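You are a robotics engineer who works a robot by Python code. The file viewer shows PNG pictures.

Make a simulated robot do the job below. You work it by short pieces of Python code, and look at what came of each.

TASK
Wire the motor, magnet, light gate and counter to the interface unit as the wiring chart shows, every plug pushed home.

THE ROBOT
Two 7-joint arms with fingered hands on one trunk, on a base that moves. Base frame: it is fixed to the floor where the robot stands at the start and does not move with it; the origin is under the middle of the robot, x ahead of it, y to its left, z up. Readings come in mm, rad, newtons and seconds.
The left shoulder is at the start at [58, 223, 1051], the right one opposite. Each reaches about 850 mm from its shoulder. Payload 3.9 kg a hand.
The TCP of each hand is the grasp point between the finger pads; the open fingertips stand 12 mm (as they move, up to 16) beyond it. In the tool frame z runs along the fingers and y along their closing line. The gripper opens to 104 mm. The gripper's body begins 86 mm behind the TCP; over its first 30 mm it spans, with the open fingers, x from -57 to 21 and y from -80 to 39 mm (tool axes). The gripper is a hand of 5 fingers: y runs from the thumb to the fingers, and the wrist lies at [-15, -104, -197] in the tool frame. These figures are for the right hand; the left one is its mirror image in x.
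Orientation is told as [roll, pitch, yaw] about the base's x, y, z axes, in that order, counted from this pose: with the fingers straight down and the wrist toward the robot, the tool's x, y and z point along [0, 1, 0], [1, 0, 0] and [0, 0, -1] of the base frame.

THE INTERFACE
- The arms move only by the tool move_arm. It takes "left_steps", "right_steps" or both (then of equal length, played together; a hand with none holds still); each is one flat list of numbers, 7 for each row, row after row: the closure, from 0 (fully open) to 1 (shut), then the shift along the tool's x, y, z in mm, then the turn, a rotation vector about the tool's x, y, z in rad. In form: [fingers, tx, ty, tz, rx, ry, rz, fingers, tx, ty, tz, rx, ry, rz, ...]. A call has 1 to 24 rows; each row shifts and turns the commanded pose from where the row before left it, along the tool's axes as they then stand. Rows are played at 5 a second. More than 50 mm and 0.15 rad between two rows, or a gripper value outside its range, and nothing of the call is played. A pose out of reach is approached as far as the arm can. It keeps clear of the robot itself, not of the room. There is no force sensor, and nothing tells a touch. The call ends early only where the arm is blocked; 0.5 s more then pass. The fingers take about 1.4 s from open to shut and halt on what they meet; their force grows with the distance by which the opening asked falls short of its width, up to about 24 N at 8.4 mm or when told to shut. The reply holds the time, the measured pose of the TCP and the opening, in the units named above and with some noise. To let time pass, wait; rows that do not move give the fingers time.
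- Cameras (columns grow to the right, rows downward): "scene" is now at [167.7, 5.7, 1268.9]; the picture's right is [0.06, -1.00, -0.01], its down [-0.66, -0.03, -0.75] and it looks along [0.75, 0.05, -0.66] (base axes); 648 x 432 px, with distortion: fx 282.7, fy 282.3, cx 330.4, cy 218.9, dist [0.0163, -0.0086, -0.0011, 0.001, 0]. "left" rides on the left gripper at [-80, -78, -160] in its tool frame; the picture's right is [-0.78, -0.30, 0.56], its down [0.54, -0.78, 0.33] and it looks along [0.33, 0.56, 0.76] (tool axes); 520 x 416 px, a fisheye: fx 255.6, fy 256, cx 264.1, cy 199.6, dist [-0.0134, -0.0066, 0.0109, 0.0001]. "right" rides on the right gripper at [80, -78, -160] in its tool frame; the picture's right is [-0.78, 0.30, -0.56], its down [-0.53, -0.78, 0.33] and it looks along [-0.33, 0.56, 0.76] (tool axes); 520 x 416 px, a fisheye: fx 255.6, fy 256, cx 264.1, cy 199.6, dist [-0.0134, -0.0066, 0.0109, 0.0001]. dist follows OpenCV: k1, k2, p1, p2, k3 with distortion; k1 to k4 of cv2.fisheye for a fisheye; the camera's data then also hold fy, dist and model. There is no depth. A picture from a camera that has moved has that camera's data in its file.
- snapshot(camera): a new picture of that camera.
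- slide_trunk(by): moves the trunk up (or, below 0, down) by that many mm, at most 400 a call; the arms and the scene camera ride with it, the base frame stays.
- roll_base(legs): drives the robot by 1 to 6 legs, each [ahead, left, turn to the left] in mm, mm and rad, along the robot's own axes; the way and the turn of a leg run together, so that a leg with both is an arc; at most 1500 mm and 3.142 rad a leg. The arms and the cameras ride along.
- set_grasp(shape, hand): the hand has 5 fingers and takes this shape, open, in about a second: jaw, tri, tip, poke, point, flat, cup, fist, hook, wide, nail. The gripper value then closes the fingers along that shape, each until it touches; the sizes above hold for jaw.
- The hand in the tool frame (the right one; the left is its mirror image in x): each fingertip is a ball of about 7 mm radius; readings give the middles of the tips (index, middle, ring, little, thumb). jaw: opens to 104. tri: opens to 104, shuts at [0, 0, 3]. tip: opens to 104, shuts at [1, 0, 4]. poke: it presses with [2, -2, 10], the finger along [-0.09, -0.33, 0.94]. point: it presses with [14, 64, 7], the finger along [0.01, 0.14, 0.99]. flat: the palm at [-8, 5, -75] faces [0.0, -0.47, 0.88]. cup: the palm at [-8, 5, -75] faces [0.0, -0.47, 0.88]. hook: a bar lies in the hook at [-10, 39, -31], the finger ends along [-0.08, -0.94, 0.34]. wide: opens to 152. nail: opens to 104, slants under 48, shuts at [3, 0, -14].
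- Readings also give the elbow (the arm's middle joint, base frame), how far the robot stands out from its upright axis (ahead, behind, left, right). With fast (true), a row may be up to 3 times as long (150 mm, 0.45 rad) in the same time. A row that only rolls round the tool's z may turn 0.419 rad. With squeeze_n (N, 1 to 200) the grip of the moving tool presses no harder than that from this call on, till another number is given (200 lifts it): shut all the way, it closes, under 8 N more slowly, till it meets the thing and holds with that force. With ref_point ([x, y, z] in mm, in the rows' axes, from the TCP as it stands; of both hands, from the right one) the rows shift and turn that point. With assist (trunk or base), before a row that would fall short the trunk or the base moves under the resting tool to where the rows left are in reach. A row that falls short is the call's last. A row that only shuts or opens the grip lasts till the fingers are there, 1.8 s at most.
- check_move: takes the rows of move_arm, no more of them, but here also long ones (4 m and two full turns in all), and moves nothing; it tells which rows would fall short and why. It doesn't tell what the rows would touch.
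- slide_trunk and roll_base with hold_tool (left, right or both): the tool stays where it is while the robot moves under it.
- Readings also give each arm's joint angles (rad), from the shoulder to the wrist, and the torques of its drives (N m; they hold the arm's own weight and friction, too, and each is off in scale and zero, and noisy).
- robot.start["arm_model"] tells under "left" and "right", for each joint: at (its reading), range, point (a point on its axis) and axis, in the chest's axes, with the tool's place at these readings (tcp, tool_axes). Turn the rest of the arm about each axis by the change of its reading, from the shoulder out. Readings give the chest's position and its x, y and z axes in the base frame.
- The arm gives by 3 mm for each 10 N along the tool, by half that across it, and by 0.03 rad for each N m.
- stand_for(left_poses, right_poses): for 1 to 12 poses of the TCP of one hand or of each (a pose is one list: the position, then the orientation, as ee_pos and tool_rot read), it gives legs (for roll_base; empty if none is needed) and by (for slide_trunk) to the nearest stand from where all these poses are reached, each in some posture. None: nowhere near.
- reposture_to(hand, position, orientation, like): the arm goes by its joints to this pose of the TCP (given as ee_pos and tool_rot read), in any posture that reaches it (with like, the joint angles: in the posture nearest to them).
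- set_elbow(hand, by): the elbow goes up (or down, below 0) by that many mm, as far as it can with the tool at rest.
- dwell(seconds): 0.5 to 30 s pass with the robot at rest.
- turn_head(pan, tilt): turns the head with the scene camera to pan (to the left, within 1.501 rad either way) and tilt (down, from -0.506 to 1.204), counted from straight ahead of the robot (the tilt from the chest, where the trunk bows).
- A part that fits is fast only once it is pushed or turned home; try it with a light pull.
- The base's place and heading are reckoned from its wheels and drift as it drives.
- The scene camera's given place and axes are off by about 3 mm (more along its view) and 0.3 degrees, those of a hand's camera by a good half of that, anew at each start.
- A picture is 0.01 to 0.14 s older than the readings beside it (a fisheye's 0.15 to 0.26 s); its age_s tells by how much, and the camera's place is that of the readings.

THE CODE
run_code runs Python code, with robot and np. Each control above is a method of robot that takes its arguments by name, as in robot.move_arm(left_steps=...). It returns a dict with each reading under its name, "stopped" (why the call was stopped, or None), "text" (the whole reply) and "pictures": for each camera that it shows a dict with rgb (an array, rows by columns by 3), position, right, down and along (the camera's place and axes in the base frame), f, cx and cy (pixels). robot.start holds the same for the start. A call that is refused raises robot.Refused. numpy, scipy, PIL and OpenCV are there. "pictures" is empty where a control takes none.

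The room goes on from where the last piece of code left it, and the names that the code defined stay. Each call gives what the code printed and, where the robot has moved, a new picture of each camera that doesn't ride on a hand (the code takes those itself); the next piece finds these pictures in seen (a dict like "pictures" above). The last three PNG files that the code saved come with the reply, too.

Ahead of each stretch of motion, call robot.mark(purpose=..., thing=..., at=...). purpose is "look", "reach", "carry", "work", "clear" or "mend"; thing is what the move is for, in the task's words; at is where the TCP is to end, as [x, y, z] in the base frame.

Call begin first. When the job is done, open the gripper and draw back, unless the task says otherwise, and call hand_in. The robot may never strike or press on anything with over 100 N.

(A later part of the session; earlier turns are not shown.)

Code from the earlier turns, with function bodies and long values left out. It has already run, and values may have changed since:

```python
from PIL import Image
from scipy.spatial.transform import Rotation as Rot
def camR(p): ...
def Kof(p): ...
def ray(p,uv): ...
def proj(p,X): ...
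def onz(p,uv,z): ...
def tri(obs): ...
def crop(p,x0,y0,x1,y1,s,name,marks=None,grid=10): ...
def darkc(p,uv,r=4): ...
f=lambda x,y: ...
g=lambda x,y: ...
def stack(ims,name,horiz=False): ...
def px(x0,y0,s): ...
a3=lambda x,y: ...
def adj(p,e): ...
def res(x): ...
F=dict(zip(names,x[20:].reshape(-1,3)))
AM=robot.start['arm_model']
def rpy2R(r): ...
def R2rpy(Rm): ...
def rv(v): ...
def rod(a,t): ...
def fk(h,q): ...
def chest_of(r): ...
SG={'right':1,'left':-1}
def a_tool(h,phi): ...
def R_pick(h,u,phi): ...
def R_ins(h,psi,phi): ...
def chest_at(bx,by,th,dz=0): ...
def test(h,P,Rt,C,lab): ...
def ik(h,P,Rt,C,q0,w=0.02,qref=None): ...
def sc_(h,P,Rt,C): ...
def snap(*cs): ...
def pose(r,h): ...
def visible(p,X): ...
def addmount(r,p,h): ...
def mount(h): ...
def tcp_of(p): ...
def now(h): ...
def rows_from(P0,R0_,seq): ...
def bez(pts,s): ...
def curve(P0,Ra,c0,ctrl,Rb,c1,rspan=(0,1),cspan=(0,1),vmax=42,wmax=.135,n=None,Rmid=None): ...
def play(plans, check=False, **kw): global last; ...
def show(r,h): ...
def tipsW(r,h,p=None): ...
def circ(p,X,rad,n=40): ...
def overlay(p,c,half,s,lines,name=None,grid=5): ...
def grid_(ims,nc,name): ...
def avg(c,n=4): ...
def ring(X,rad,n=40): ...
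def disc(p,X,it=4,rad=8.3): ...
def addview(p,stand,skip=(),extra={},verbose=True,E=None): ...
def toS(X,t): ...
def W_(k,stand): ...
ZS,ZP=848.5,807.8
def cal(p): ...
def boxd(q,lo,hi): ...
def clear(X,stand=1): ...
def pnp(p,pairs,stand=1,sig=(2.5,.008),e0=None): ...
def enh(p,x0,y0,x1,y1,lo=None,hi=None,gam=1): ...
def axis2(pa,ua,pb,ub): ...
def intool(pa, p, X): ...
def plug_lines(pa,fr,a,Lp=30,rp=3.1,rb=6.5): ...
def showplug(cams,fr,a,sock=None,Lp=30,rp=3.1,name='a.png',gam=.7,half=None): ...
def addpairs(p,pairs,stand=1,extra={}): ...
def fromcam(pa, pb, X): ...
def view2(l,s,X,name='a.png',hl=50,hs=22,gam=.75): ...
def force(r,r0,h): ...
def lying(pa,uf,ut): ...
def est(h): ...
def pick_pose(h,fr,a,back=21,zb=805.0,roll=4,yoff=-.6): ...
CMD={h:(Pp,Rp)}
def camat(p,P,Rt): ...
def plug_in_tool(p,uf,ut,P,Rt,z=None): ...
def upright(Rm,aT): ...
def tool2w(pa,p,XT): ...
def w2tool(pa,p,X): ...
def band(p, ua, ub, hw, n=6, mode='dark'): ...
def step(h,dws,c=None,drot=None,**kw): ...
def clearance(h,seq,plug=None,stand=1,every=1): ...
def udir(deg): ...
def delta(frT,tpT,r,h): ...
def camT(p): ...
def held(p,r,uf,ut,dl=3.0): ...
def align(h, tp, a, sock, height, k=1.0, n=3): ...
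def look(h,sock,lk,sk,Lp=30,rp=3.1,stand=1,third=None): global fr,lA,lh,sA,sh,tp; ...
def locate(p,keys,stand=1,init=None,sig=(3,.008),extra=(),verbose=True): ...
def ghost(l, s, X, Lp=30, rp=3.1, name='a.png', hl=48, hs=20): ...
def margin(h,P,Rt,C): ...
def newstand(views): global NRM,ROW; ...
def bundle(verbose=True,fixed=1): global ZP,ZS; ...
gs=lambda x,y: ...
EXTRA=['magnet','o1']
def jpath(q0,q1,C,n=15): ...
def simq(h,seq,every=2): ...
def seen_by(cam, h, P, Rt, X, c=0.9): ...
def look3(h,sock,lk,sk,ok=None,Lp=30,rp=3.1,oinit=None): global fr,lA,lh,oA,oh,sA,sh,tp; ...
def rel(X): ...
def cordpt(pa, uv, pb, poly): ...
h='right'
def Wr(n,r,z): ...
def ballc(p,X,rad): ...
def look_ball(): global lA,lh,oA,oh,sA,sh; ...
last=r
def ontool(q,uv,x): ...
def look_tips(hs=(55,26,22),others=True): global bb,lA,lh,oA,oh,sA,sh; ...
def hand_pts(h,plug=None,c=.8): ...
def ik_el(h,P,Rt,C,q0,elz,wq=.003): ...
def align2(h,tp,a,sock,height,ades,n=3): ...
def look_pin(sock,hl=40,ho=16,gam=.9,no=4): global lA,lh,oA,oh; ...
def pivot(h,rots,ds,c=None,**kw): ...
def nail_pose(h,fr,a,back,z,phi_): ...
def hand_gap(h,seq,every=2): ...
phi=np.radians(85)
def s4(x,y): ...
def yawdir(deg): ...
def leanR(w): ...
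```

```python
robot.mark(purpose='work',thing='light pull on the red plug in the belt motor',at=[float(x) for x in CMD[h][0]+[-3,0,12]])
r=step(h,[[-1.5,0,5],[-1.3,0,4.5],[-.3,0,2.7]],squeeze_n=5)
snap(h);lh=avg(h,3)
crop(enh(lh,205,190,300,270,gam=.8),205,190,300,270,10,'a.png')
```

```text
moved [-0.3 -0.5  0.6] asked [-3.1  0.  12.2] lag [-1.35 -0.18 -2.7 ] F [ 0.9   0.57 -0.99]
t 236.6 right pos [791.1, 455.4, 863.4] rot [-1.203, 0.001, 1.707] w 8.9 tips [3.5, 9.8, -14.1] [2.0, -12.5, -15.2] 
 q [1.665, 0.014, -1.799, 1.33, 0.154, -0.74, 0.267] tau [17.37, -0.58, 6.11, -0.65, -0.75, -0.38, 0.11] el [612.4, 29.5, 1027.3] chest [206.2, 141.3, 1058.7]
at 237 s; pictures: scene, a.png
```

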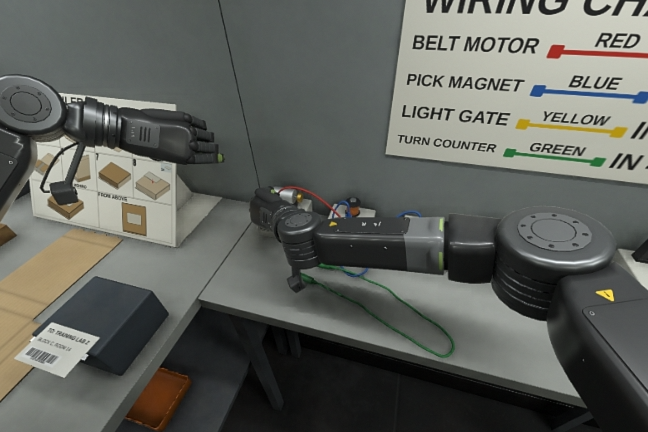

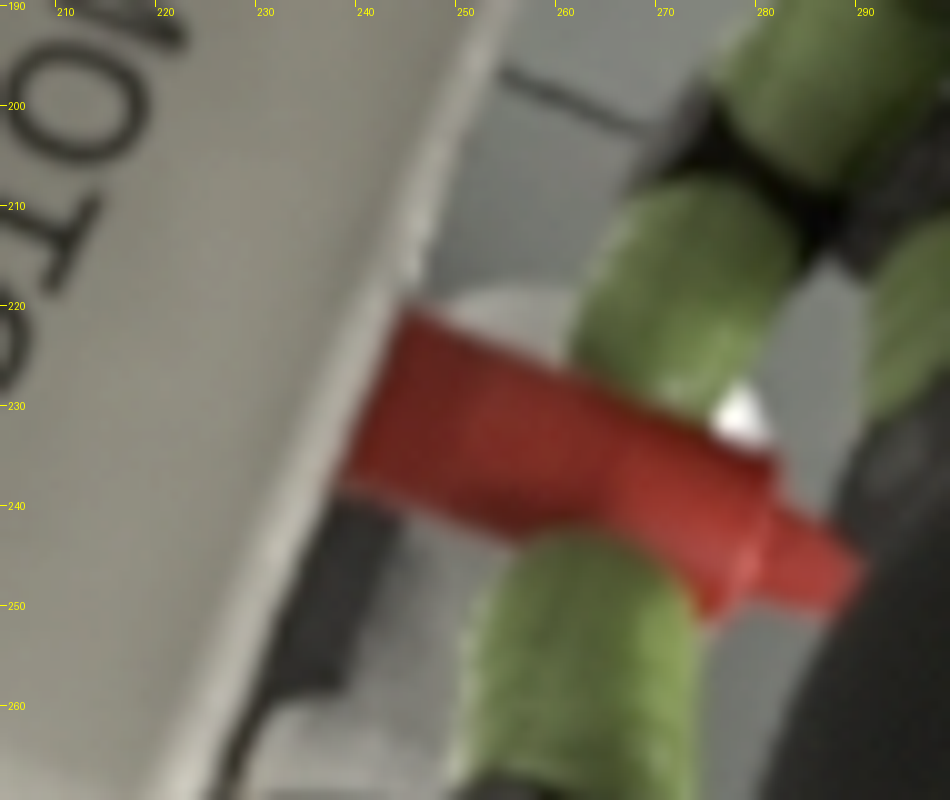

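```python
r=step(h,[[0,0,2.2]])
snap(h);lh=avg(h,3);oh=avg('left',4)
stack([crop(enh(lh,205,190,300,270,gam=.8),205,190,300,270,8,None),crop(enh(oh,290,0,420,110,gam=.7),290,0,420,110,7,None)],'a.png',True)
```

```text
moved [ 0.2 -0.5  2.3] asked [0.  0.  2.2] lag [-1.15 -0.68 -2.6 ] F [0.9  0.63 3.33]
t 237.2 right pos [791.3, 454.9, 865.7] rot [-1.205, 0.003, 1.707] w 9.1 tips [4.3, 10.5, -14.1] [2.0, -12.5, -15.2] 
 q [1.667, 0.016, -1.798, 1.333, 0.155, -0.744, 0.265] tau [20.42, 0.16, 8.2, -0.81, -1.38, -0.4, -0.02] el [610.5, 31.0, 1023.0] chest [206.7, 141.6, 1058.8]
at 237 s; pictures: scene, a.png
```

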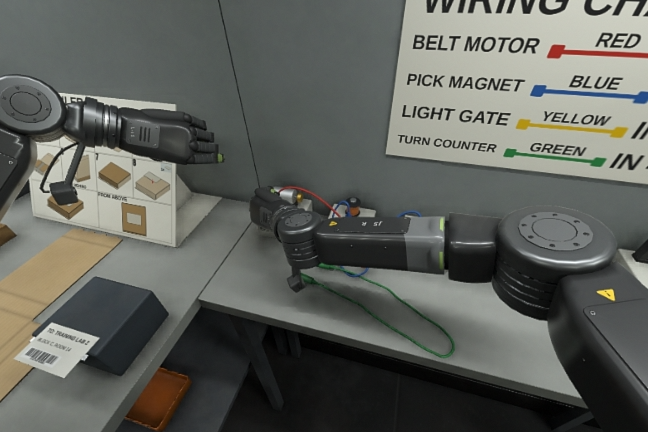

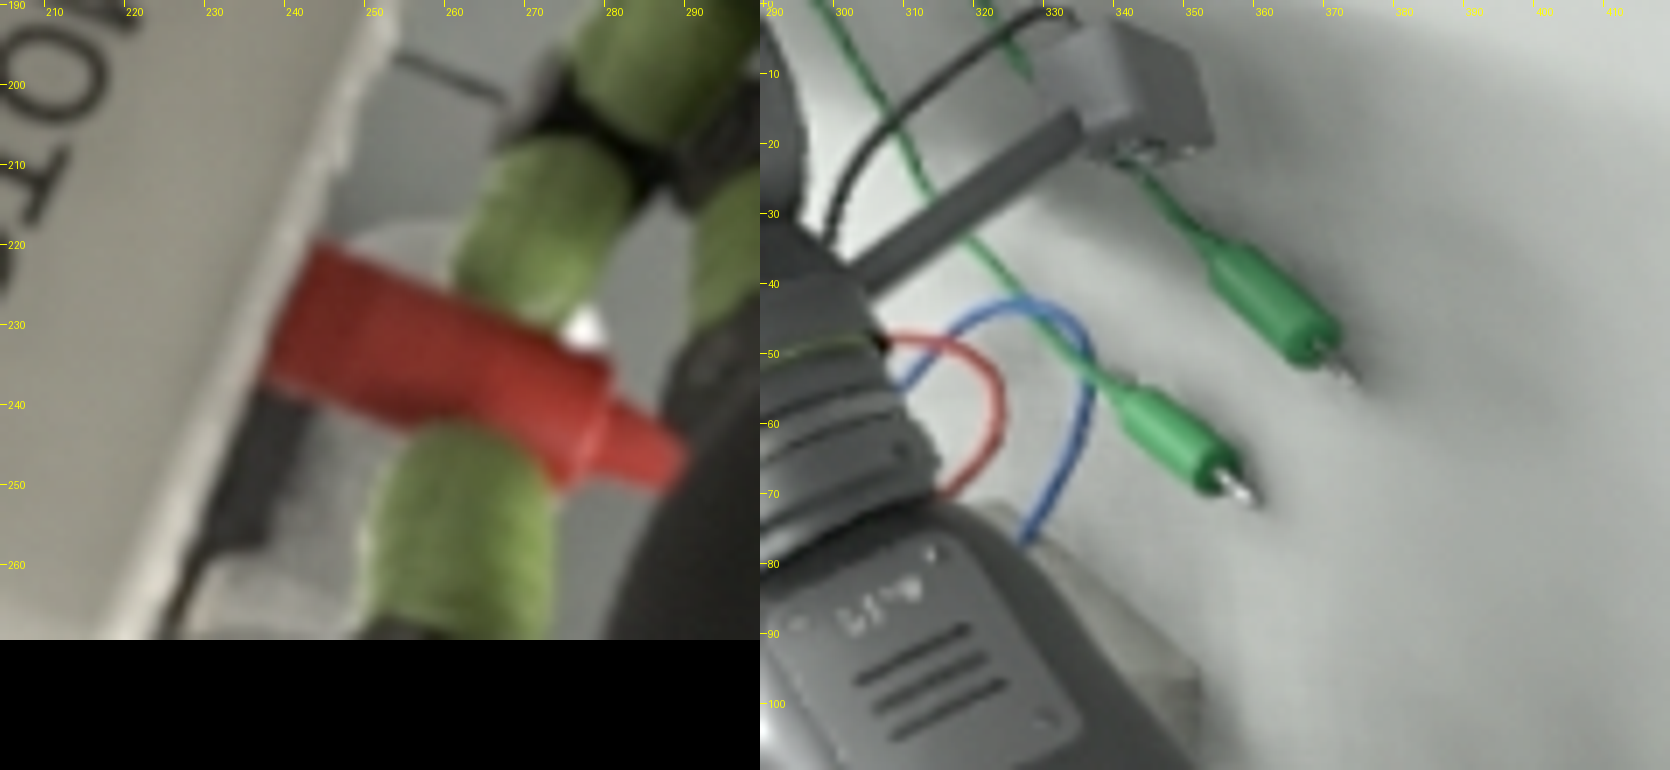

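```python
EXTRA[:]=['magnet','o1','o3','motor']
oA=cal(oh)
gn_f,gn_r,gn_t=[onz(oA,uv,ZP) for uv in [(369.0,48.2),(355.8,36.8),(375.5,54.3)]]
gf_f,gf_r,gf_t=[onz(oA,uv,ZP) for uv in [(354.6,66.8),(342.5,57),(360.7,71.8)]]
for X in (gn_f,gn_r,gn_t,gf_f,gf_r,gf_t): print(X,rel(X))
print(np.linalg.norm(gn_f-gn_r),np.linalg.norm(gn_f-gn_t),np.linalg.norm(gf_f-gf_r),np.linalg.norm(gf_f-gf_t))
an=(gn_t-gn_r)/np.linalg.norm(gn_t-gn_r);Pg,Rp=nail_pose(h,gn_f,an,22,807,phi)
for X in (gf_f,gf_r,gf_t,onz(oA,(336,51),803),onz(oA,(326,41),803),onz(oA,(336,48),803)): print('in tool',(X-Pg)@Rp)
clearance(h,[(Pg,Rp,.74)]);print(rel(Pg+Rp@np.array([2.7,-42,-15.])))
```

```text
[657.67 360.95 806.56] [-125.51  327.2   806.56]
[653.63 327.55 806.56] [-131.42  294.08  806.56]
[659.81 376.39 806.56] [-122.5   342.49  806.56]
[699.07 338.57 806.56] [-85.43 302.52 806.56]
[698.73 303.58 806.56] [-87.75 267.6  806.56]
[699.05 354.84 806.56] [-84.54 318.77 806.56]
33.641626624145594 15.58613900566901 34.99531474601026 16.273374091278956
in tool [  7.54  43.58 -13.83]
in tool [-27.09  47.63 -16.86]
in tool [ 23.62  41.51 -12.42]
in tool [-53.26  51.5  -15.57]
in tool [-89.23  51.05 -18.72]
in tool [-55.25  46.6  -15.75]
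0 [655. 338. 792.] 0.74 [(-3.7, 'ipT', 'table'), (-2.2, 'tipI', 'table'), (-1.5, 'tipT', 'table')]
[-170.49  313.19  807.31]
at 237 s; pictures: none, as the robot has not moved
```

```python
Ph,Rp=nail_pose(h,gn_f-1.5*an,an,21,830,phi);Ph=Ph-2*Rp[:,1]
P0,Ra=CMD[h];zt=Ra[:,2];cO=.785
pre=[(P0+[-.8,0,-2],Ra,cO),(P0+[-.8,0,-2]-8*zt,Ra,cO),(P0-28*zt+[0,0,1],Ra,cO)]
P1=pre[-1][0]
seq=pre+curve(P1,Ra,cO,[P1-70*zt+[0,0,10],Ph+[0,25,80],Ph],Rp,cO,rspan=(.1,.92),wmax=.14)
print(len(seq));clearance(h,seq,every=2);simq(h,seq,4);print(hand_gap(h,seq))
print(play({h:(P0,Ra,seq)},check=True))
```

```text
22
0 [792. 456. 866.] 0.79 [(-4.1, 'dipM', 'plugmotor'), (1.8, 'dipR', 'plugmotor'), (3.3, 'tipT', 'plugmotor')]
2 [767. 452. 879.] 0.79 [(14.8, 'tipT', 'plugmotor'), (14.9, 'tipI', 'plugmotor'), (21.7, 'dipM', 'plugmotor')]
4 [740. 444. 891.] 0.78 [(38.0, 'ipT', 'motor'), (38.8, 'tipI', 'plugmotor'), (41.3, 'tipT', 'motor')]
6 [722. 434. 895.] 0.78 [(52.6, 'tipI', 'plugmotor'), (53.1, 'ipT', 'motor'), (54.2, 'dipI', 'plugmotor')]
8 [707. 422. 896.] 0.78 [(62.6, 'dipI', 'plugmotor'), (64.7, 'tipI', 'plugmotor'), (67.4, 'cam', 'lbox')]
10 [693. 409. 893.] 0.78 [(65.0, 'cam', 'lbox'), (69.3, 'dipI', 'plugmotor'), (71.8, 'tipI', 'motor')]
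12 [680. 394. 887.] 0.78 [(73.7, 'dipI', 'motor'), (74.0, 'cam', 'lbox'), (74.4, 'ipT', 'table')]
14 [670. 379. 878.] 0.78 [(68.0, 'ipT', 'table'), (69.8, 'dipI', 'motor'), (74.3, 'tipI', 'motor')]
16 [662. 365. 865.] 0.78 [(59.2, 'ipT', 'table'), (65.8, 'tipT', 'table'), (66.6, 'dipI', 'motor')]
18 [656. 353. 848.] 0.78 [(47.8, 'ipT', 'table'), (52.1, 'tipT', 'table'), (55.2, 'tipI', 'table')]
20 [653. 341. 826.] 0.78 [(30.3, 'ipT', 'table'), (31.8, 'tipI', 'table'), (32.5, 'tipT', 'table')]
21 [653. 338. 815.] 0.78 [(19.3, 'ipT', 'table'), (20.8, 'tipI', 'table'), (21.5, 'tipT', 'table')]
0 [ 1.66  0.01 -1.8   1.32  0.15 -0.73  0.27] 0.0 [ 611.   34. 1024.]
4 [ 1.68  0.03 -1.74  1.54  0.18 -1.    0.34] 0.0 [ 613.   30. 1032.]
8 [ 1.6  -0.05 -1.58  1.59  0.21 -1.41  0.62] 0.0 [ 603.   52. 1007.]
12 [ 1.49 -0.1  -1.42  1.6   0.24 -1.72  0.92] 0.0 [591.  66. 978.]
16 [ 1.36 -0.11 -1.25  1.61  0.25 -1.94  1.23] 0.0 [579.  65. 939.]
20 [ 1.26 -0.05 -1.17  1.64  0.36 -2.    1.59] 0.0 [575.  42. 910.]
21 [ 1.24 -0.03 -1.18  1.65  0.35 -1.98  1.6 ] 0.0 [574.  37. 904.]
[75, 61, 55, 58, 71, 80, 91, 110, 105, 91, 101]
every row is in reach
right fingertips at the last pose, as now bent (base frame): [[664.0, 339.0, 829.0], [649.0, 324.0, 871.0], [645.0, 308.0, 877.0], [641.0, 296.0, 881.0], [640.0, 340.0, 829.0]]
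at 237 s; pictures: scene
```

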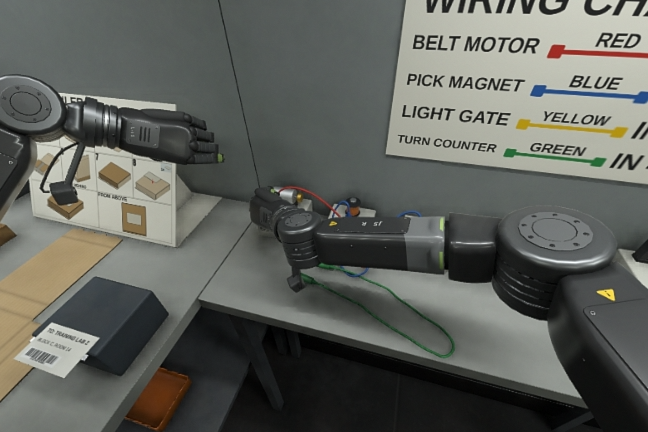

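```python
phi=np.radians(82)
Ph,Rp=nail_pose(h,gn_f-1.5*an,an,21,832,phi);Ph=Ph-2*Rp[:,1]
seq=pre+curve(P1,Ra,cO,[P1-70*zt+[0,0,10],Ph+[0,25,80],Ph],Rp,cO,rspan=(.1,.92),wmax=.14)
print(play({h:(P0,Ra,seq+[(Ph-[0,0,26],Rp,cO)])},check=True))
robot.mark(purpose='clear',thing='red plug in the belt motor',at=[float(x) for x in P1])
r=play({h:(P0,Ra,seq[:5])},squeeze_n=5)
robot.mark(purpose='reach',thing='near green plug',at=[float(x) for x in Ph])
r=play({h:(seq[4][0],seq[4][1],seq[5:])});CMD[h]=seq[-1][:2];show(r,h);r_free=r
look_tips((80,36,50))
Image.fromarray(lh['rgb']).resize((1040,832),Image.BICUBIC).save('c.png')
```

```text
every row is in reach
right fingertips at the last pose, as now bent (base frame): [[664.0, 338.0, 805.0], [648.0, 321.0, 847.0], [644.0, 305.0, 852.0], [641.0, 293.0, 855.0], [640.0, 339.0, 806.0]]
t 242.7 right pos [653.5, 337.7, 817.0] rot [0.131, 0.003, -0.128] w 21.8 tips [3.0, 17.6, -13.5] [2.8, -19.5, -15.0] 
 q [1.522, 0.065, -1.475, 1.689, 0.712, -1.799, 1.922] tau [15.72, -1.67, 5.65, 0.99, -0.7, -0.22, -0.02] el [609.7, 16.7, 983.2] chest [205.7, 141.4, 1059.4]
at 243 s; pictures: scene, a.png, c.png
```

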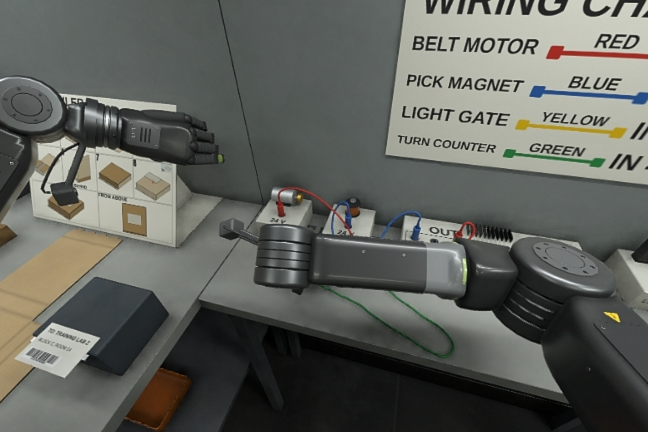

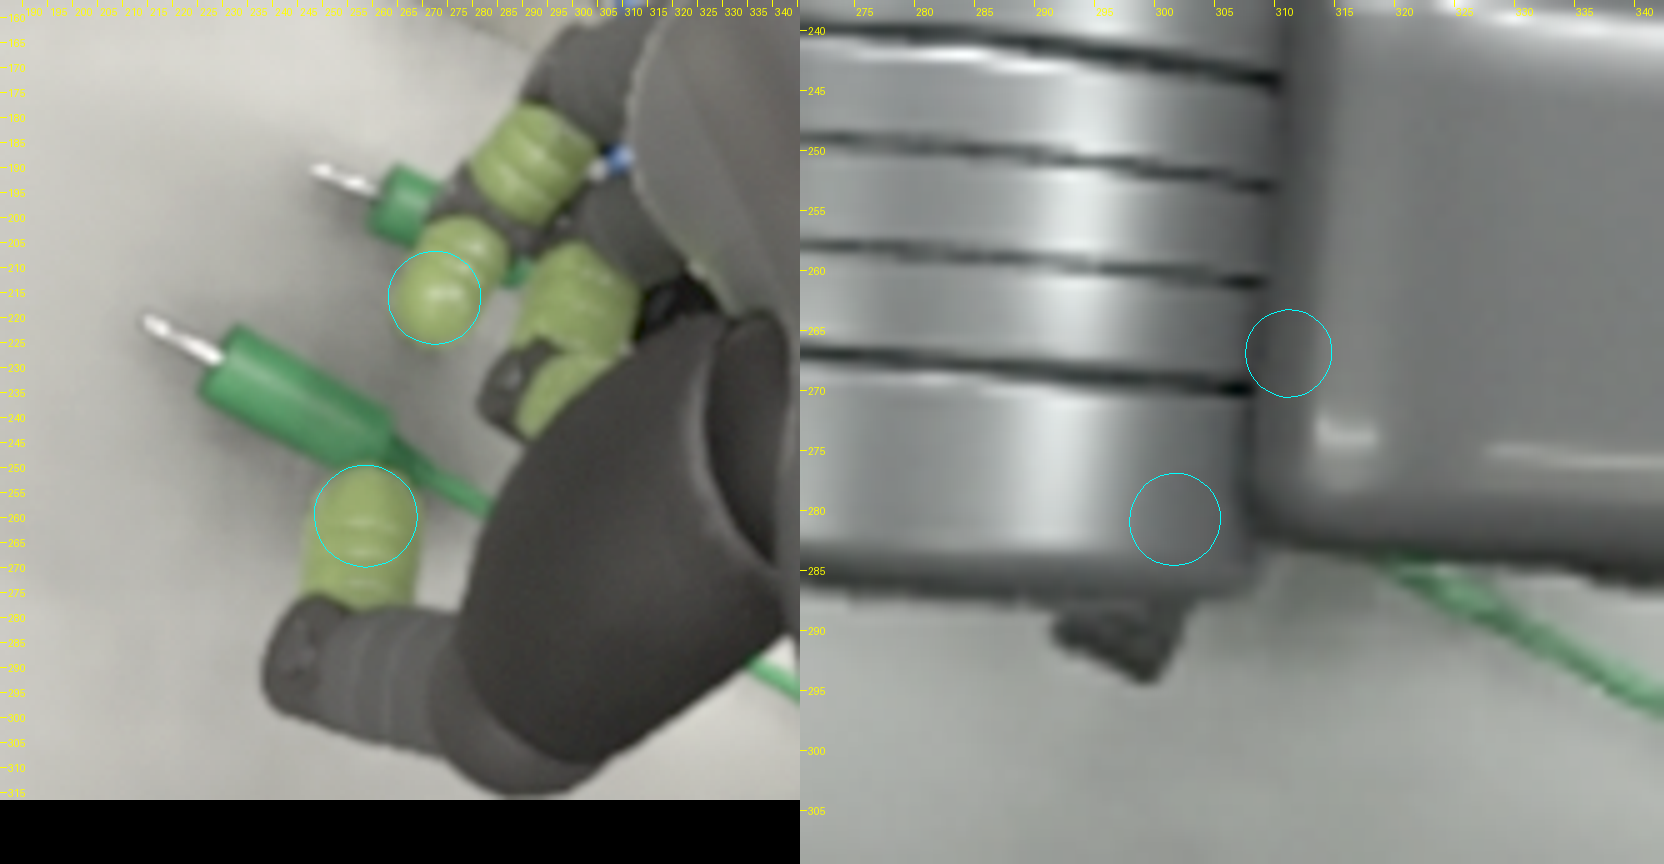

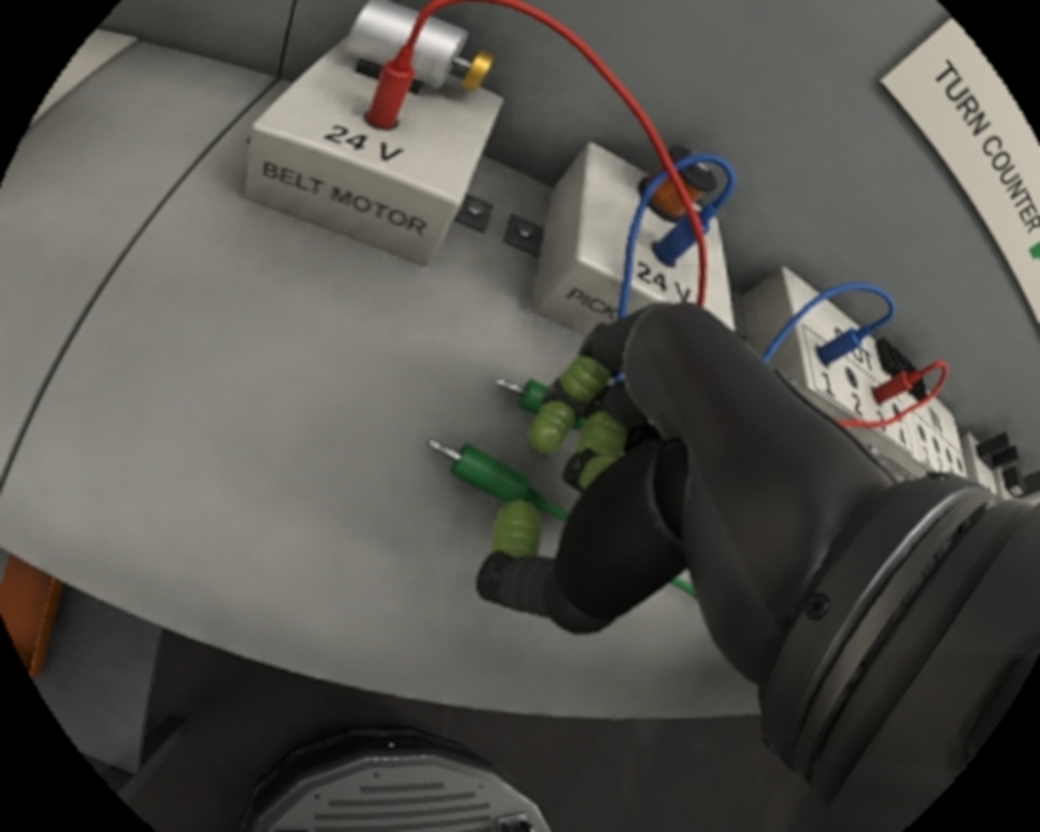

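```python
lA=cal(lh)
f2,a2,L=lying(lA,(228.6,228.7),(213.3,219.8));r2=onz(lA,(260.0,245.7),ZP);print(f2,a2,L,np.linalg.norm(r2-f2),(f2-r2)/np.linalg.norm(r2-f2))
am=(f2+a2*L-r2);am/=np.linalg.norm(am)
ff=onz(lA,(261.5,196),ZP);print('far',ff)
Pc=tool2w(lA,lh,np.zeros(3));print('tcp by camera',Pc,'cmd',CMD[h][0],'read',pose(last,h)[0])
Pg,Rp=nail_pose(h,f2,am,22,807.0,phi);Pg=Pg+(CMD[h][0]-Pc)*[1,1,0]-Rp[:,1]*.5
print((ff-Pg)@Rp,(f2-Pg)@Rp,Pg)
q=lA;crop(enh(lh,205,210,270,260,gam=.8),205,210,270,260,14,'a.png',marks=[(228.6,228.7),(213.3,219.8),(260,245.7)],grid=5)
```

```text
[658.31 361.79 806.56] [0.16 0.99 0.  ] 13.899173591809799 29.152837262168404 [0.14 0.99 0.  ]
far [698.76 341.29 806.56]
tcp by camera [652.75 338.73 816.72] cmd [653.09 338.31 817.08] read [653.5 337.7 817. ]
[ 10.56  42.85 -13.14] [ 24.69  -0.2  -11.16] [655.1  339.12 792.08]
at 243 s; pictures: a.png
```

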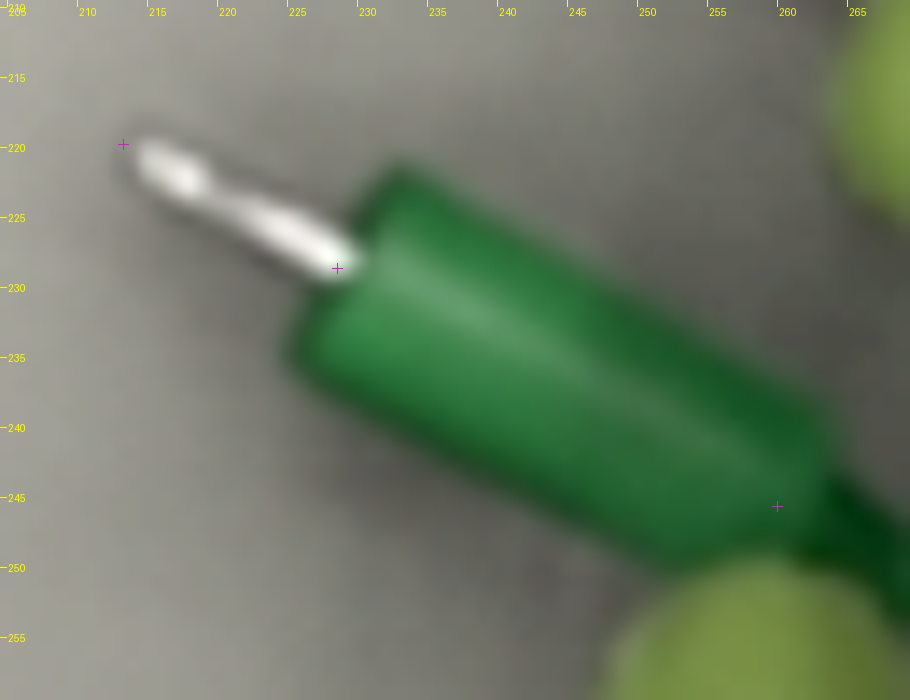

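```python
Pg=Pg-Rp[:,1]*1.7
P0,Ra=CMD[h]
seq=[(Pg+[0,0,17],Ra@rv(.6*Rot.from_matrix(Ra.T@Rp).as_rotvec()),cO),(Pg+[0,0,9],Rp,cO),(Pg+[0,0,3],Rp,cO),(Pg,Rp,cO),(Pg,Rp,1),(Pg,Rp,1),(Pg,Rp,1)]
robot.mark(purpose='reach',thing='near green plug',at=[float(x) for x in Pg])
r=play({h:(P0,Ra,seq)},squeeze_n=6);CMD[h]=seq[-1][:2];show(r,h);print(force(r,r_free,h)[0],pose(r,h)[0]-CMD[h][0])
if 6<r[h+'_grip_width']<11.5:
    robot.mark(purpose='carry',thing='near green plug to the turn counter',at=[840,-425,895])
    r=step(h,[[0,0,6],[0,0,8],[-1,0,8],[-2,0,10]],c=1,squeeze_n=6)
look_tips((70,36,50))
```

```text
t 245.0 right pos [653.1, 339.3, 791.5] rot [0.136, -0.001, -0.149] w 11.3 tips [3.7, 10.9, -13.7] [3.6, -14.6, -15.2] 
 q [1.494, 0.058, -1.52, 1.665, 0.682, -1.768, 1.962] tau [14.98, -1.81, 5.87, 1.42, -0.52, -0.25, 0.07] el [605.3, 15.6, 976.6] chest [205.8, 141.4, 1059.0]
[-1.04 -0.27  0.32] [-0.32 -0.07 -0.58]
moved [-2.9 -1.3 30.2] asked [-3.  0. 32.] lag [-0.22 -1.37 -2.38] F [-0.04  0.12  0.03]
t 246.3 right pos [650.2, 338.0, 821.7] rot [0.136, -0.003, -0.149] w 10.3 tips [4.4, 11.0, -14.2] [3.3, -13.5, -15.7] 
 q [1.532, 0.054, -1.468, 1.693, 0.721, -1.827, 1.943] tau [15.48, -1.7, 6.12, 0.81, -0.67, -0.2, 0.02] el [610.8, 13.2, 987.1] chest [205.7, 141.4, 1059.0]
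at 246 s; pictures: scene, a.png
```

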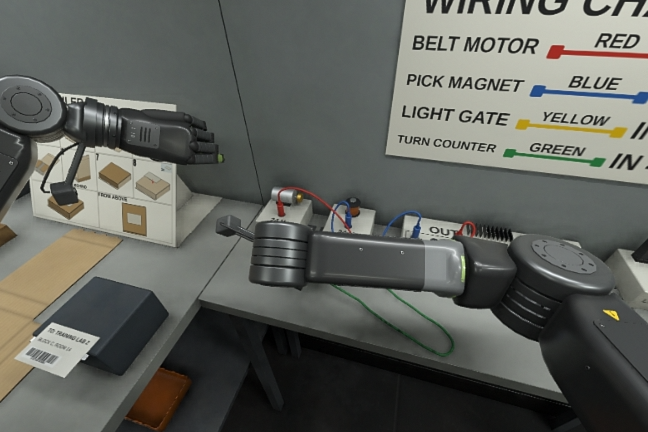

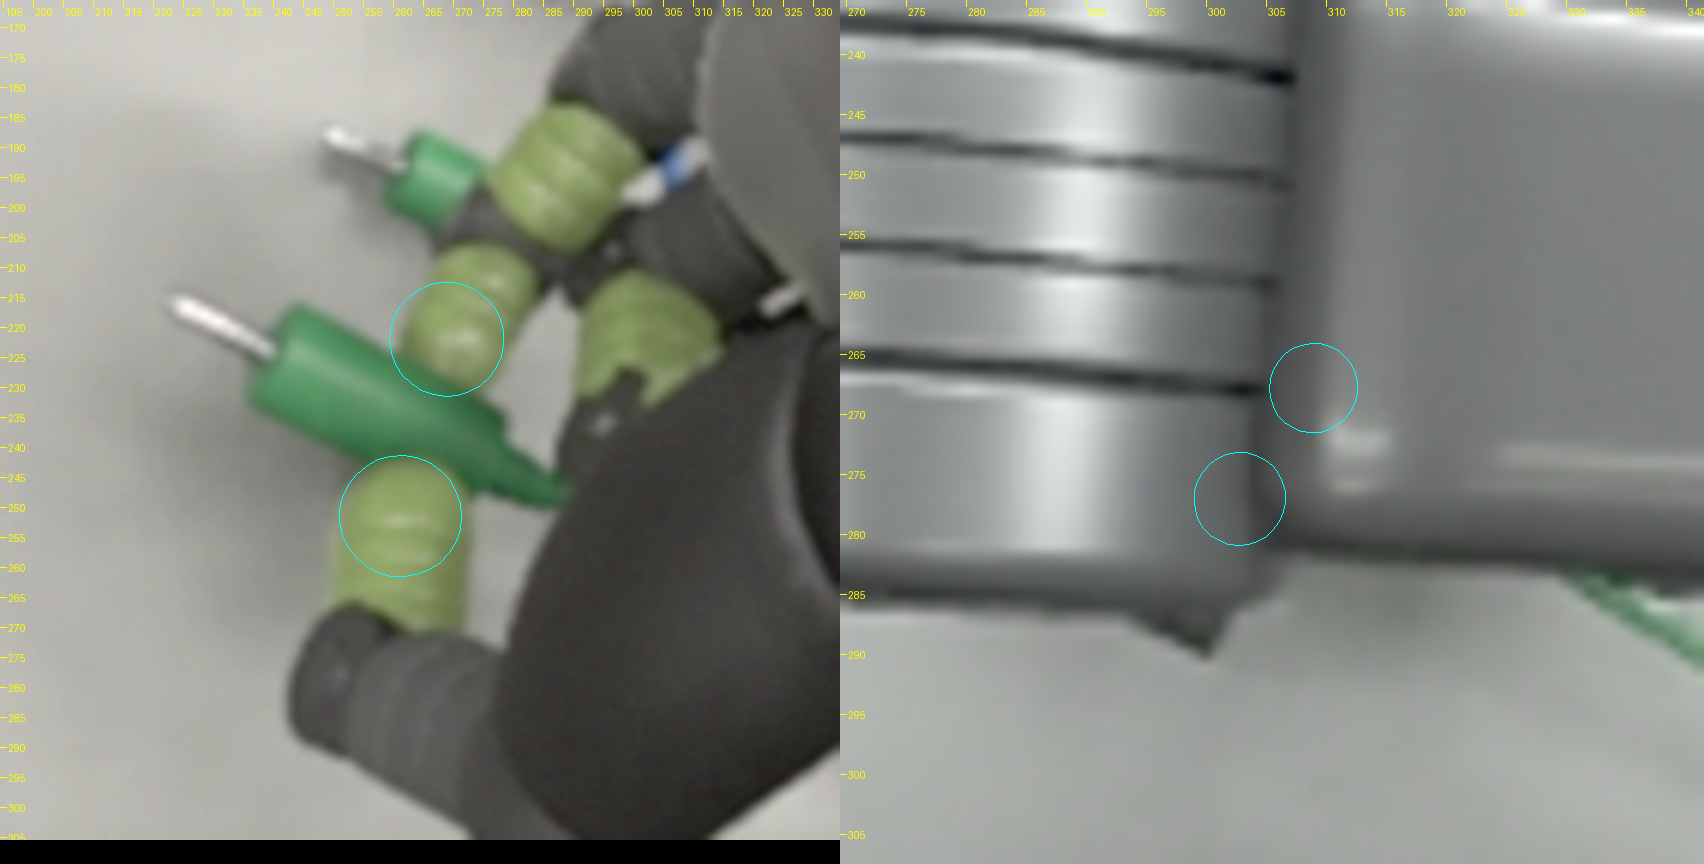

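```python
Lp,rp=14.5,1.8
q=camT(lh)
def held2(p,uf,ut,zf=-11.5,zt=None):
    q=camT(p);out=[]
    zt=zf+.08*Lp if zt is None else zt
    for uv,z in ((uf,zf),(ut,zt)):
        d=ray(q,uv);out.append(q['position']+d*(z-q['position'][2])/d[2])
    return out
frT,tpT=held2(lh,(239.6,224.2),(221.8,214.7));print(frT,tpT,np.linalg.norm(frT-tpT))
P0,Ra=CMD[h]
Ri=R_ins(h,np.radians(-10),np.radians(72));P1=np.array([725.,-170,985])
seq=curve(P0,Ra,1,[np.array(x,float) for x in [(650,325,960),(690,170,1020),(715,-30,990)]]+[P1],Ri,1,rspan=(0.08,.85),wmax=.11,vmax=32)
print(len(seq));clearance(h,seq,tpT,every=3);simq(h,seq,3)
print(play({h:(P0,Ra,seq)},check=True))
```

```text
[ 24.02  -1.93 -11.5 ] [ 38.15  -2.43 -10.34] 14.180941321252975
25
0 [651. 337. 838.] 1.0 [(41.8, 'ipT', 'table'), (43.3, 'tipI', 'table'), (44.0, 'tipT', 'table')]
3 [656. 309. 901.] 1.0 [(87.3, 'pipI', 'plugmagnet'), (88.8, 'pipM', 'plugmagnet'), (93.4, 'dipI', 'magnet')]
6 [665. 263. 942.] 1.0 [(110.6, 'dipI', 'plugmagnet'), (114.3, 'pipM', 'plugmagnet'), (114.8, 'pipI', 'plugmagnet')]
9 [676. 203. 969.] 1.0 [(140.2, 'dipI', 'plugo1'), (140.7, 'tipI', 'plugo1'), (145.1, 'pipI', 'plugmagnet')]
12 [689. 131. 986.] 1.0 [(135.6, 'dipI', 'plugo1'), (136.5, 'tipI', 'plugo1'), (140.1, 'pin', 'plugo1')]
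15 [701.  53. 993.] 1.0 [(135.0, 'pin', 'plugo3'), (136.7, 'tipI', 'plugo3'), (137.1, 'dipI', 'plugo3')]
18 [711. -27. 992.] 1.0 [(137.5, 'pin', 'iface'), (147.0, 'dipI', 'plugo3'), (151.0, 'pipI', 'plugo3')]
21 [ 720. -110.  988.] 1.0 [(128.3, 'pin', 'iface'), (148.4, 'cam', 'table'), (148.7, 'tipI', 'iface')]
24 [ 725. -170.  985.] 1.0 [(125.0, 'pin', 'iface'), (144.9, 'cam', 'table'), (145.2, 'tipI', 'iface')]
0 [ 1.55  0.06 -1.45  1.69  0.74 -1.84  1.93] 0.0 [611.  18. 995.]
3 [ 1.69  0.1  -1.43  1.78  0.81 -1.92  1.75] 0.0 [ 619.    5. 1042.]
6 [ 1.82  0.21 -1.47  1.94  0.82 -1.93  1.52] 0.0 [ 624.  -29. 1083.]
9 [ 1.93  0.39 -1.53  2.14  0.79 -1.87  1.27] 0.0 [ 621.  -89. 1113.]
12 [ 2.01  0.65 -1.6   2.36  0.7  -1.74  0.98] 0.0 [ 599. -175. 1125.]
15 [ 1.96  1.02 -1.6   2.5   0.56 -1.47  0.55] 7.3 [ 544. -279. 1096.]
18 [ 1.14  1.47 -0.81  2.5   0.59 -0.95 -0.05] 17.7 [ 426. -367. 1039.]
21 [ 1.12  1.93 -1.04  2.45  0.3  -0.33  0.06] 0.0 [ 306. -386. 1120.]
24 [ 1.19  2.05 -1.18  2.32  0.26 -0.07  0.06] 0.0 [ 268. -382. 1130.]
right hand would fall short: row 9, 10, 11, 12, 13 (row 9: joint 4 at its end (1 is at the shoulder); short by 39.0 mm and 0.157 rad; another posture of the arm reaches the last pose; with assist the robot looks for a place from which the rows are in reach)
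right fingertips at the last pose, as now bent (base frame): [[712.0, -157.0, 986.0], [672.0, -163.0, 1012.0], [670.0, -166.0, 1029.0], [669.0, -167.0, 1042.0], [706.0, -180.0, 987.0]]
at 246 s; pictures: scene
```

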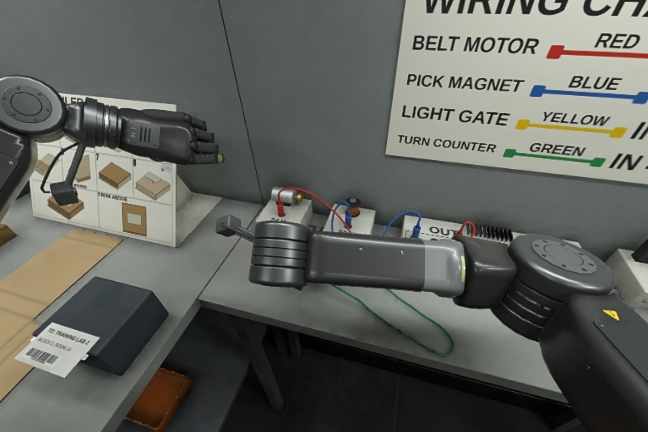

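```python
print(last['robot x, y, heading'])
CA=chest_at(150.8,-200.4,0.006)
seedR=np.array([1.4,1.0,-1.4,2.0,0,-.8,.2]);seedL=np.array(last['left_joint angles']);print(seedL,AM['left']['range'].T)
def tipT_(h,L=36.5): return np.array([3*SG[h],-1.8,-13.])+L*a_tool(h,np.radians(85))
for hh,k,ps_l in [('right','counter',(-40,-25,-10,5,20)),('right','i4',(-25,-10,5,20)),('left','gate',(25,10,-5,-20)),('left','i2',(40,25,10,-5,-20))]:
    for ps_ in ps_l:
        Ri=R_ins(hh,np.radians(ps_),np.radians(76));Pi=F[k]-Ri@tipT_(hh)
        q,e,el=ik_el(hh,Pi,Ri,CA,seedR if hh=='right' else seedL,985)
        print(hh,k,ps_,q,round(e,1),el.round(0))
```

```text
[185.8, 133.5, 0.256]
[ 1.31  0.93 -0.63  1.52  1.83 -1.19 -1.73] [[-1.15 -0.4  -2.57  0.03 -2.86 -2.01 -3.  ]
 [ 2.97  2.57  2.57  2.51  2.86  2.01  3.  ]]
right counter -40 [ 1.46  0.77 -1.53  1.73 -0.06 -1.    0.16] 0.0 [ 448. -632.  985.]
right counter -25 [ 1.42  0.89 -1.48  1.74 -0.05 -0.63  0.08] 0.0 [ 420. -660.  985.]
right counter -10 [ 1.39  0.96 -1.43  1.66  0.14 -0.22 -0.17] 0.0 [ 402. -675.  986.]
right counter 5 [ 1.39  0.97 -1.39  1.5  -0.52  0.23  0.44] 0.0 [ 400. -677.  986.]
right counter 20 [ 1.41  0.91 -1.38  1.26 -0.33  0.66  0.2 ] 0.0 [ 416. -664.  985.]
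right i4 -25 [ 1.54  0.13 -1.64  1.45 -0.03 -1.11  0.19] 0.0 [ 528. -441.  985.]
right i4 -10 [ 1.53  0.27 -1.63  1.52 -0.04 -0.79  0.12] 0.0 [ 522. -484.  985.]
right i4 5 [ 1.53  0.36 -1.6   1.5   0.02 -0.41  0.  ] 0.0 [ 514. -515.  985.]
right i4 20 [ 1.59  0.4  -1.69  1.39  0.09 -0.01 -0.04] 0.2 [ 514. -527. 1005.]
left gate 25 [ 1.54  0.08 -1.64  1.38 -0.03 -1.07  0.18] 0.0 [526.  35. 984.]
left gate 10 [ 1.53  0.22 -1.62  1.45 -0.03 -0.76  0.11] 0.0 [522.  79. 984.]
left gate -5 [ 1.52  0.31 -1.59  1.44  0.05 -0.39 -0.04] 0.0 [515. 110. 982.]
left gate -20 [ 1.52  0.35 -1.57  1.32  1.75 -0.08 -1.79] 0.0 [512. 121. 984.]
left i2 40 [ 1.5   0.57 -1.6   1.75 -0.06 -1.22  0.2 ] 0.0 [483. 188. 984.]
left i2 25 [ 1.47  0.71 -1.56  1.8  -0.07 -0.87  0.13] 0.0 [456. 226. 984.]
left i2 10 [ 1.44  0.81 -1.51  1.77 -0.02 -0.47  0.01] 0.0 [433. 252. 983.]
left i2 -5 [ 1.42  0.86 -1.45  1.65  0.93 -0.1  -0.99] 0.0 [422. 263. 981.]
left i2 -20 [ 1.43  0.84 -1.43  1.47  2.71 -0.4  -2.81] 0.0 [427. 258. 983.]
at 246 s; pictures: none, as the robot has not moved
```

```python
Rc=R_ins(h,np.radians(-5),np.radians(35));P1=np.array([640.,280,985])
seq=curve(P0,Ra,1,[P0+[0,-5,80],P1+[0,25,-30],P1],Rc,1,rspan=(0.08,1),wmax=.12,vmax=30)
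print(len(seq));clearance(h,seq,tpT,every=3);simq(h,seq,3);print(hand_gap(h,seq))
print(play({h:(P0,Ra,seq)},check=True))
def arc(b,leg,s):
    w=leg[2]*s;v=np.array(leg[:2])*s
    V=np.eye(2) if abs(w)<1e-6 else np.array([[np.sin(w),-(1-np.cos(w))],[1-np.cos(w),np.sin(w)]])/w
    c,sn=np.cos(b[2]),np.sin(b[2]);return np.r_[np.array(b[:2])+np.array([[c,-sn],[sn,c]])@V@v,b[2]+w]
b0=np.array(last['robot x, y, heading']);leg=[-80,-332,-0.25]
def ride(X,b0,b1): return np.r_[b1[:2],0]+rv([0,0,b1[2]-b0[2]])@(X-np.r_[b0[:2],0])
for s in (.25,.5,.75,1):
    b1=arc(b0,leg,s);print(b1,ride(P1,b0,b1).round(0),ride(pose(last,'left')[0],b0,b1).round(0),ride(np.array(last['left_elbow']),b0,b1).round(0))
print(last['stands out'])
```

```text
18
0 [650. 338. 837.] 1.0 [(40.9, 'ipT', 'table'), (42.4, 'tipI', 'table'), (43.1, 'tipT', 'table')]
3 [649. 332. 877.] 1.0 [(78.0, 'ipT', 'table'), (80.7, 'pipM', 'magnet'), (82.1, 'dipI', 'magnet')]
6 [646. 322. 910.] 1.0 [(105.4, 'pipR', 'plugmagnet'), (106.4, 'pipM', 'plugmagnet'), (107.6, 'ipT', 'table')]
9 [644. 311. 937.] 1.0 [(129.5, 'pipR', 'plugmagnet'), (130.3, 'pipM', 'plugmagnet'), (132.1, 'pin', 'table')]
12 [641. 298. 960.] 1.0 [(149.4, 'pin', 'table'), (152.3, 'dipI', 'plugmagnet'), (153.7, 'pipM', 'plugmagnet')]
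15 [640. 284. 980.] 1.0 [(163.5, 'pin', 'table'), (167.9, 'tipI', 'plugmagnet'), (168.9, 'dipI', 'plugmagnet')]
17 [640. 280. 985.] 1.0 [(167.6, 'pin', 'table'), (172.1, 'tipI', 'plugmagnet'), (173.8, 'dipI', 'plugmagnet')]
0 [ 1.55  0.05 -1.45  1.69  0.74 -1.83  1.93] 0.0 [610.  19. 994.]
3 [ 1.66  0.09 -1.46  1.77  0.77 -1.79  1.68] 0.0 [ 618.    8. 1031.]
6 [ 1.76  0.15 -1.47  1.87  0.81 -1.7   1.41] 0.0 [ 622.  -11. 1062.]
9 [ 1.83  0.23 -1.47  1.95  0.85 -1.59  1.11] 0.0 [ 624.  -35. 1087.]
12 [ 1.9   0.31 -1.47  2.02  0.92 -1.46  0.8 ] 0.0 [ 623.  -64. 1106.]
15 [ 1.94  0.4  -1.45  2.07  1.03 -1.32  0.44] 0.0 [ 619.  -94. 1119.]
17 [ 1.96  0.43 -1.44  2.07  1.07 -1.28  0.32] 0.0 [ 617. -104. 1123.]
[105, 127, 142, 139, 142, 143, 150, 160, 167]
every row is in reach
right fingertips at the last pose, as now bent (base frame): [[629.0, 292.0, 994.0], [613.0, 280.0, 1038.0], [622.0, 276.0, 1052.0], [629.0, 275.0, 1063.0], [627.0, 268.0, 996.0]]
[184.8   48.14   0.19] [647. 166. 985.] [ 745.  429. 1011.] [338. 568. 984.]
[178.47 -36.98   0.13] [647.  52. 985.] [ 762.  308. 1011.] [364. 472. 984.]
[ 166.84 -121.55    0.07] [640. -62. 985.] [ 770.  186. 1011.] [384. 375. 984.]
[ 149.95 -205.22    0.01] [ 626. -176.  985.] [ 772.   64. 1011.] [398. 277. 984.]
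[645.0, 423.0, 557.0, 283.0]
at 246 s; pictures: scene
```

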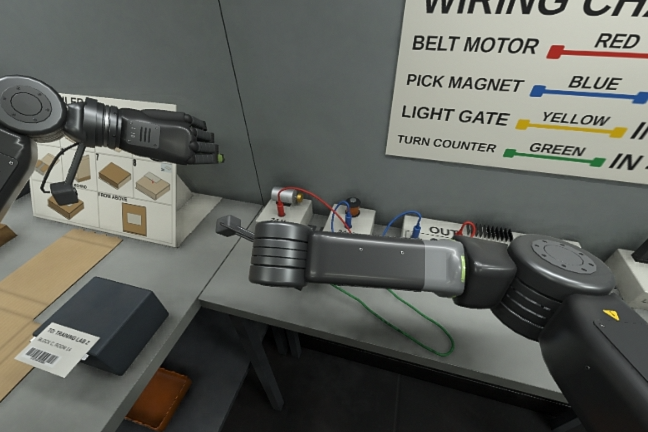

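```python
import inspect
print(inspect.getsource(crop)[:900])
sh=avg('scene',3);Image.fromarray(sh['rgb']).resize((1944,1296),Image.LANCZOS).save('a.png')
lh=avg('right',2);Image.fromarray(lh['rgb']).resize((1040,832),Image.LANCZOS).save('b.png')
```

```text
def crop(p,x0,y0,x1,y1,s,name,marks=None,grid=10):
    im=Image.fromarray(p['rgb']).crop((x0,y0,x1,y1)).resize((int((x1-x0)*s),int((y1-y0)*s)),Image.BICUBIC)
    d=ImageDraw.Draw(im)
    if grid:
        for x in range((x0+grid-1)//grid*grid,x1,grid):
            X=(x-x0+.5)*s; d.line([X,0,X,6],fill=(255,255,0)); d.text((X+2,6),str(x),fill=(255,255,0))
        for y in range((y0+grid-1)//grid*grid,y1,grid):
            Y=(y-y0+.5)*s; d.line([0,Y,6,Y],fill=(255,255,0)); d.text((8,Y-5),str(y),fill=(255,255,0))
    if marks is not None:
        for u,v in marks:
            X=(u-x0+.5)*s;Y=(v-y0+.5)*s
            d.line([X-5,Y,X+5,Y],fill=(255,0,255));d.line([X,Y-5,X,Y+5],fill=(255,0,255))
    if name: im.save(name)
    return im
at 246 s; pictures: a.png, b.png
```

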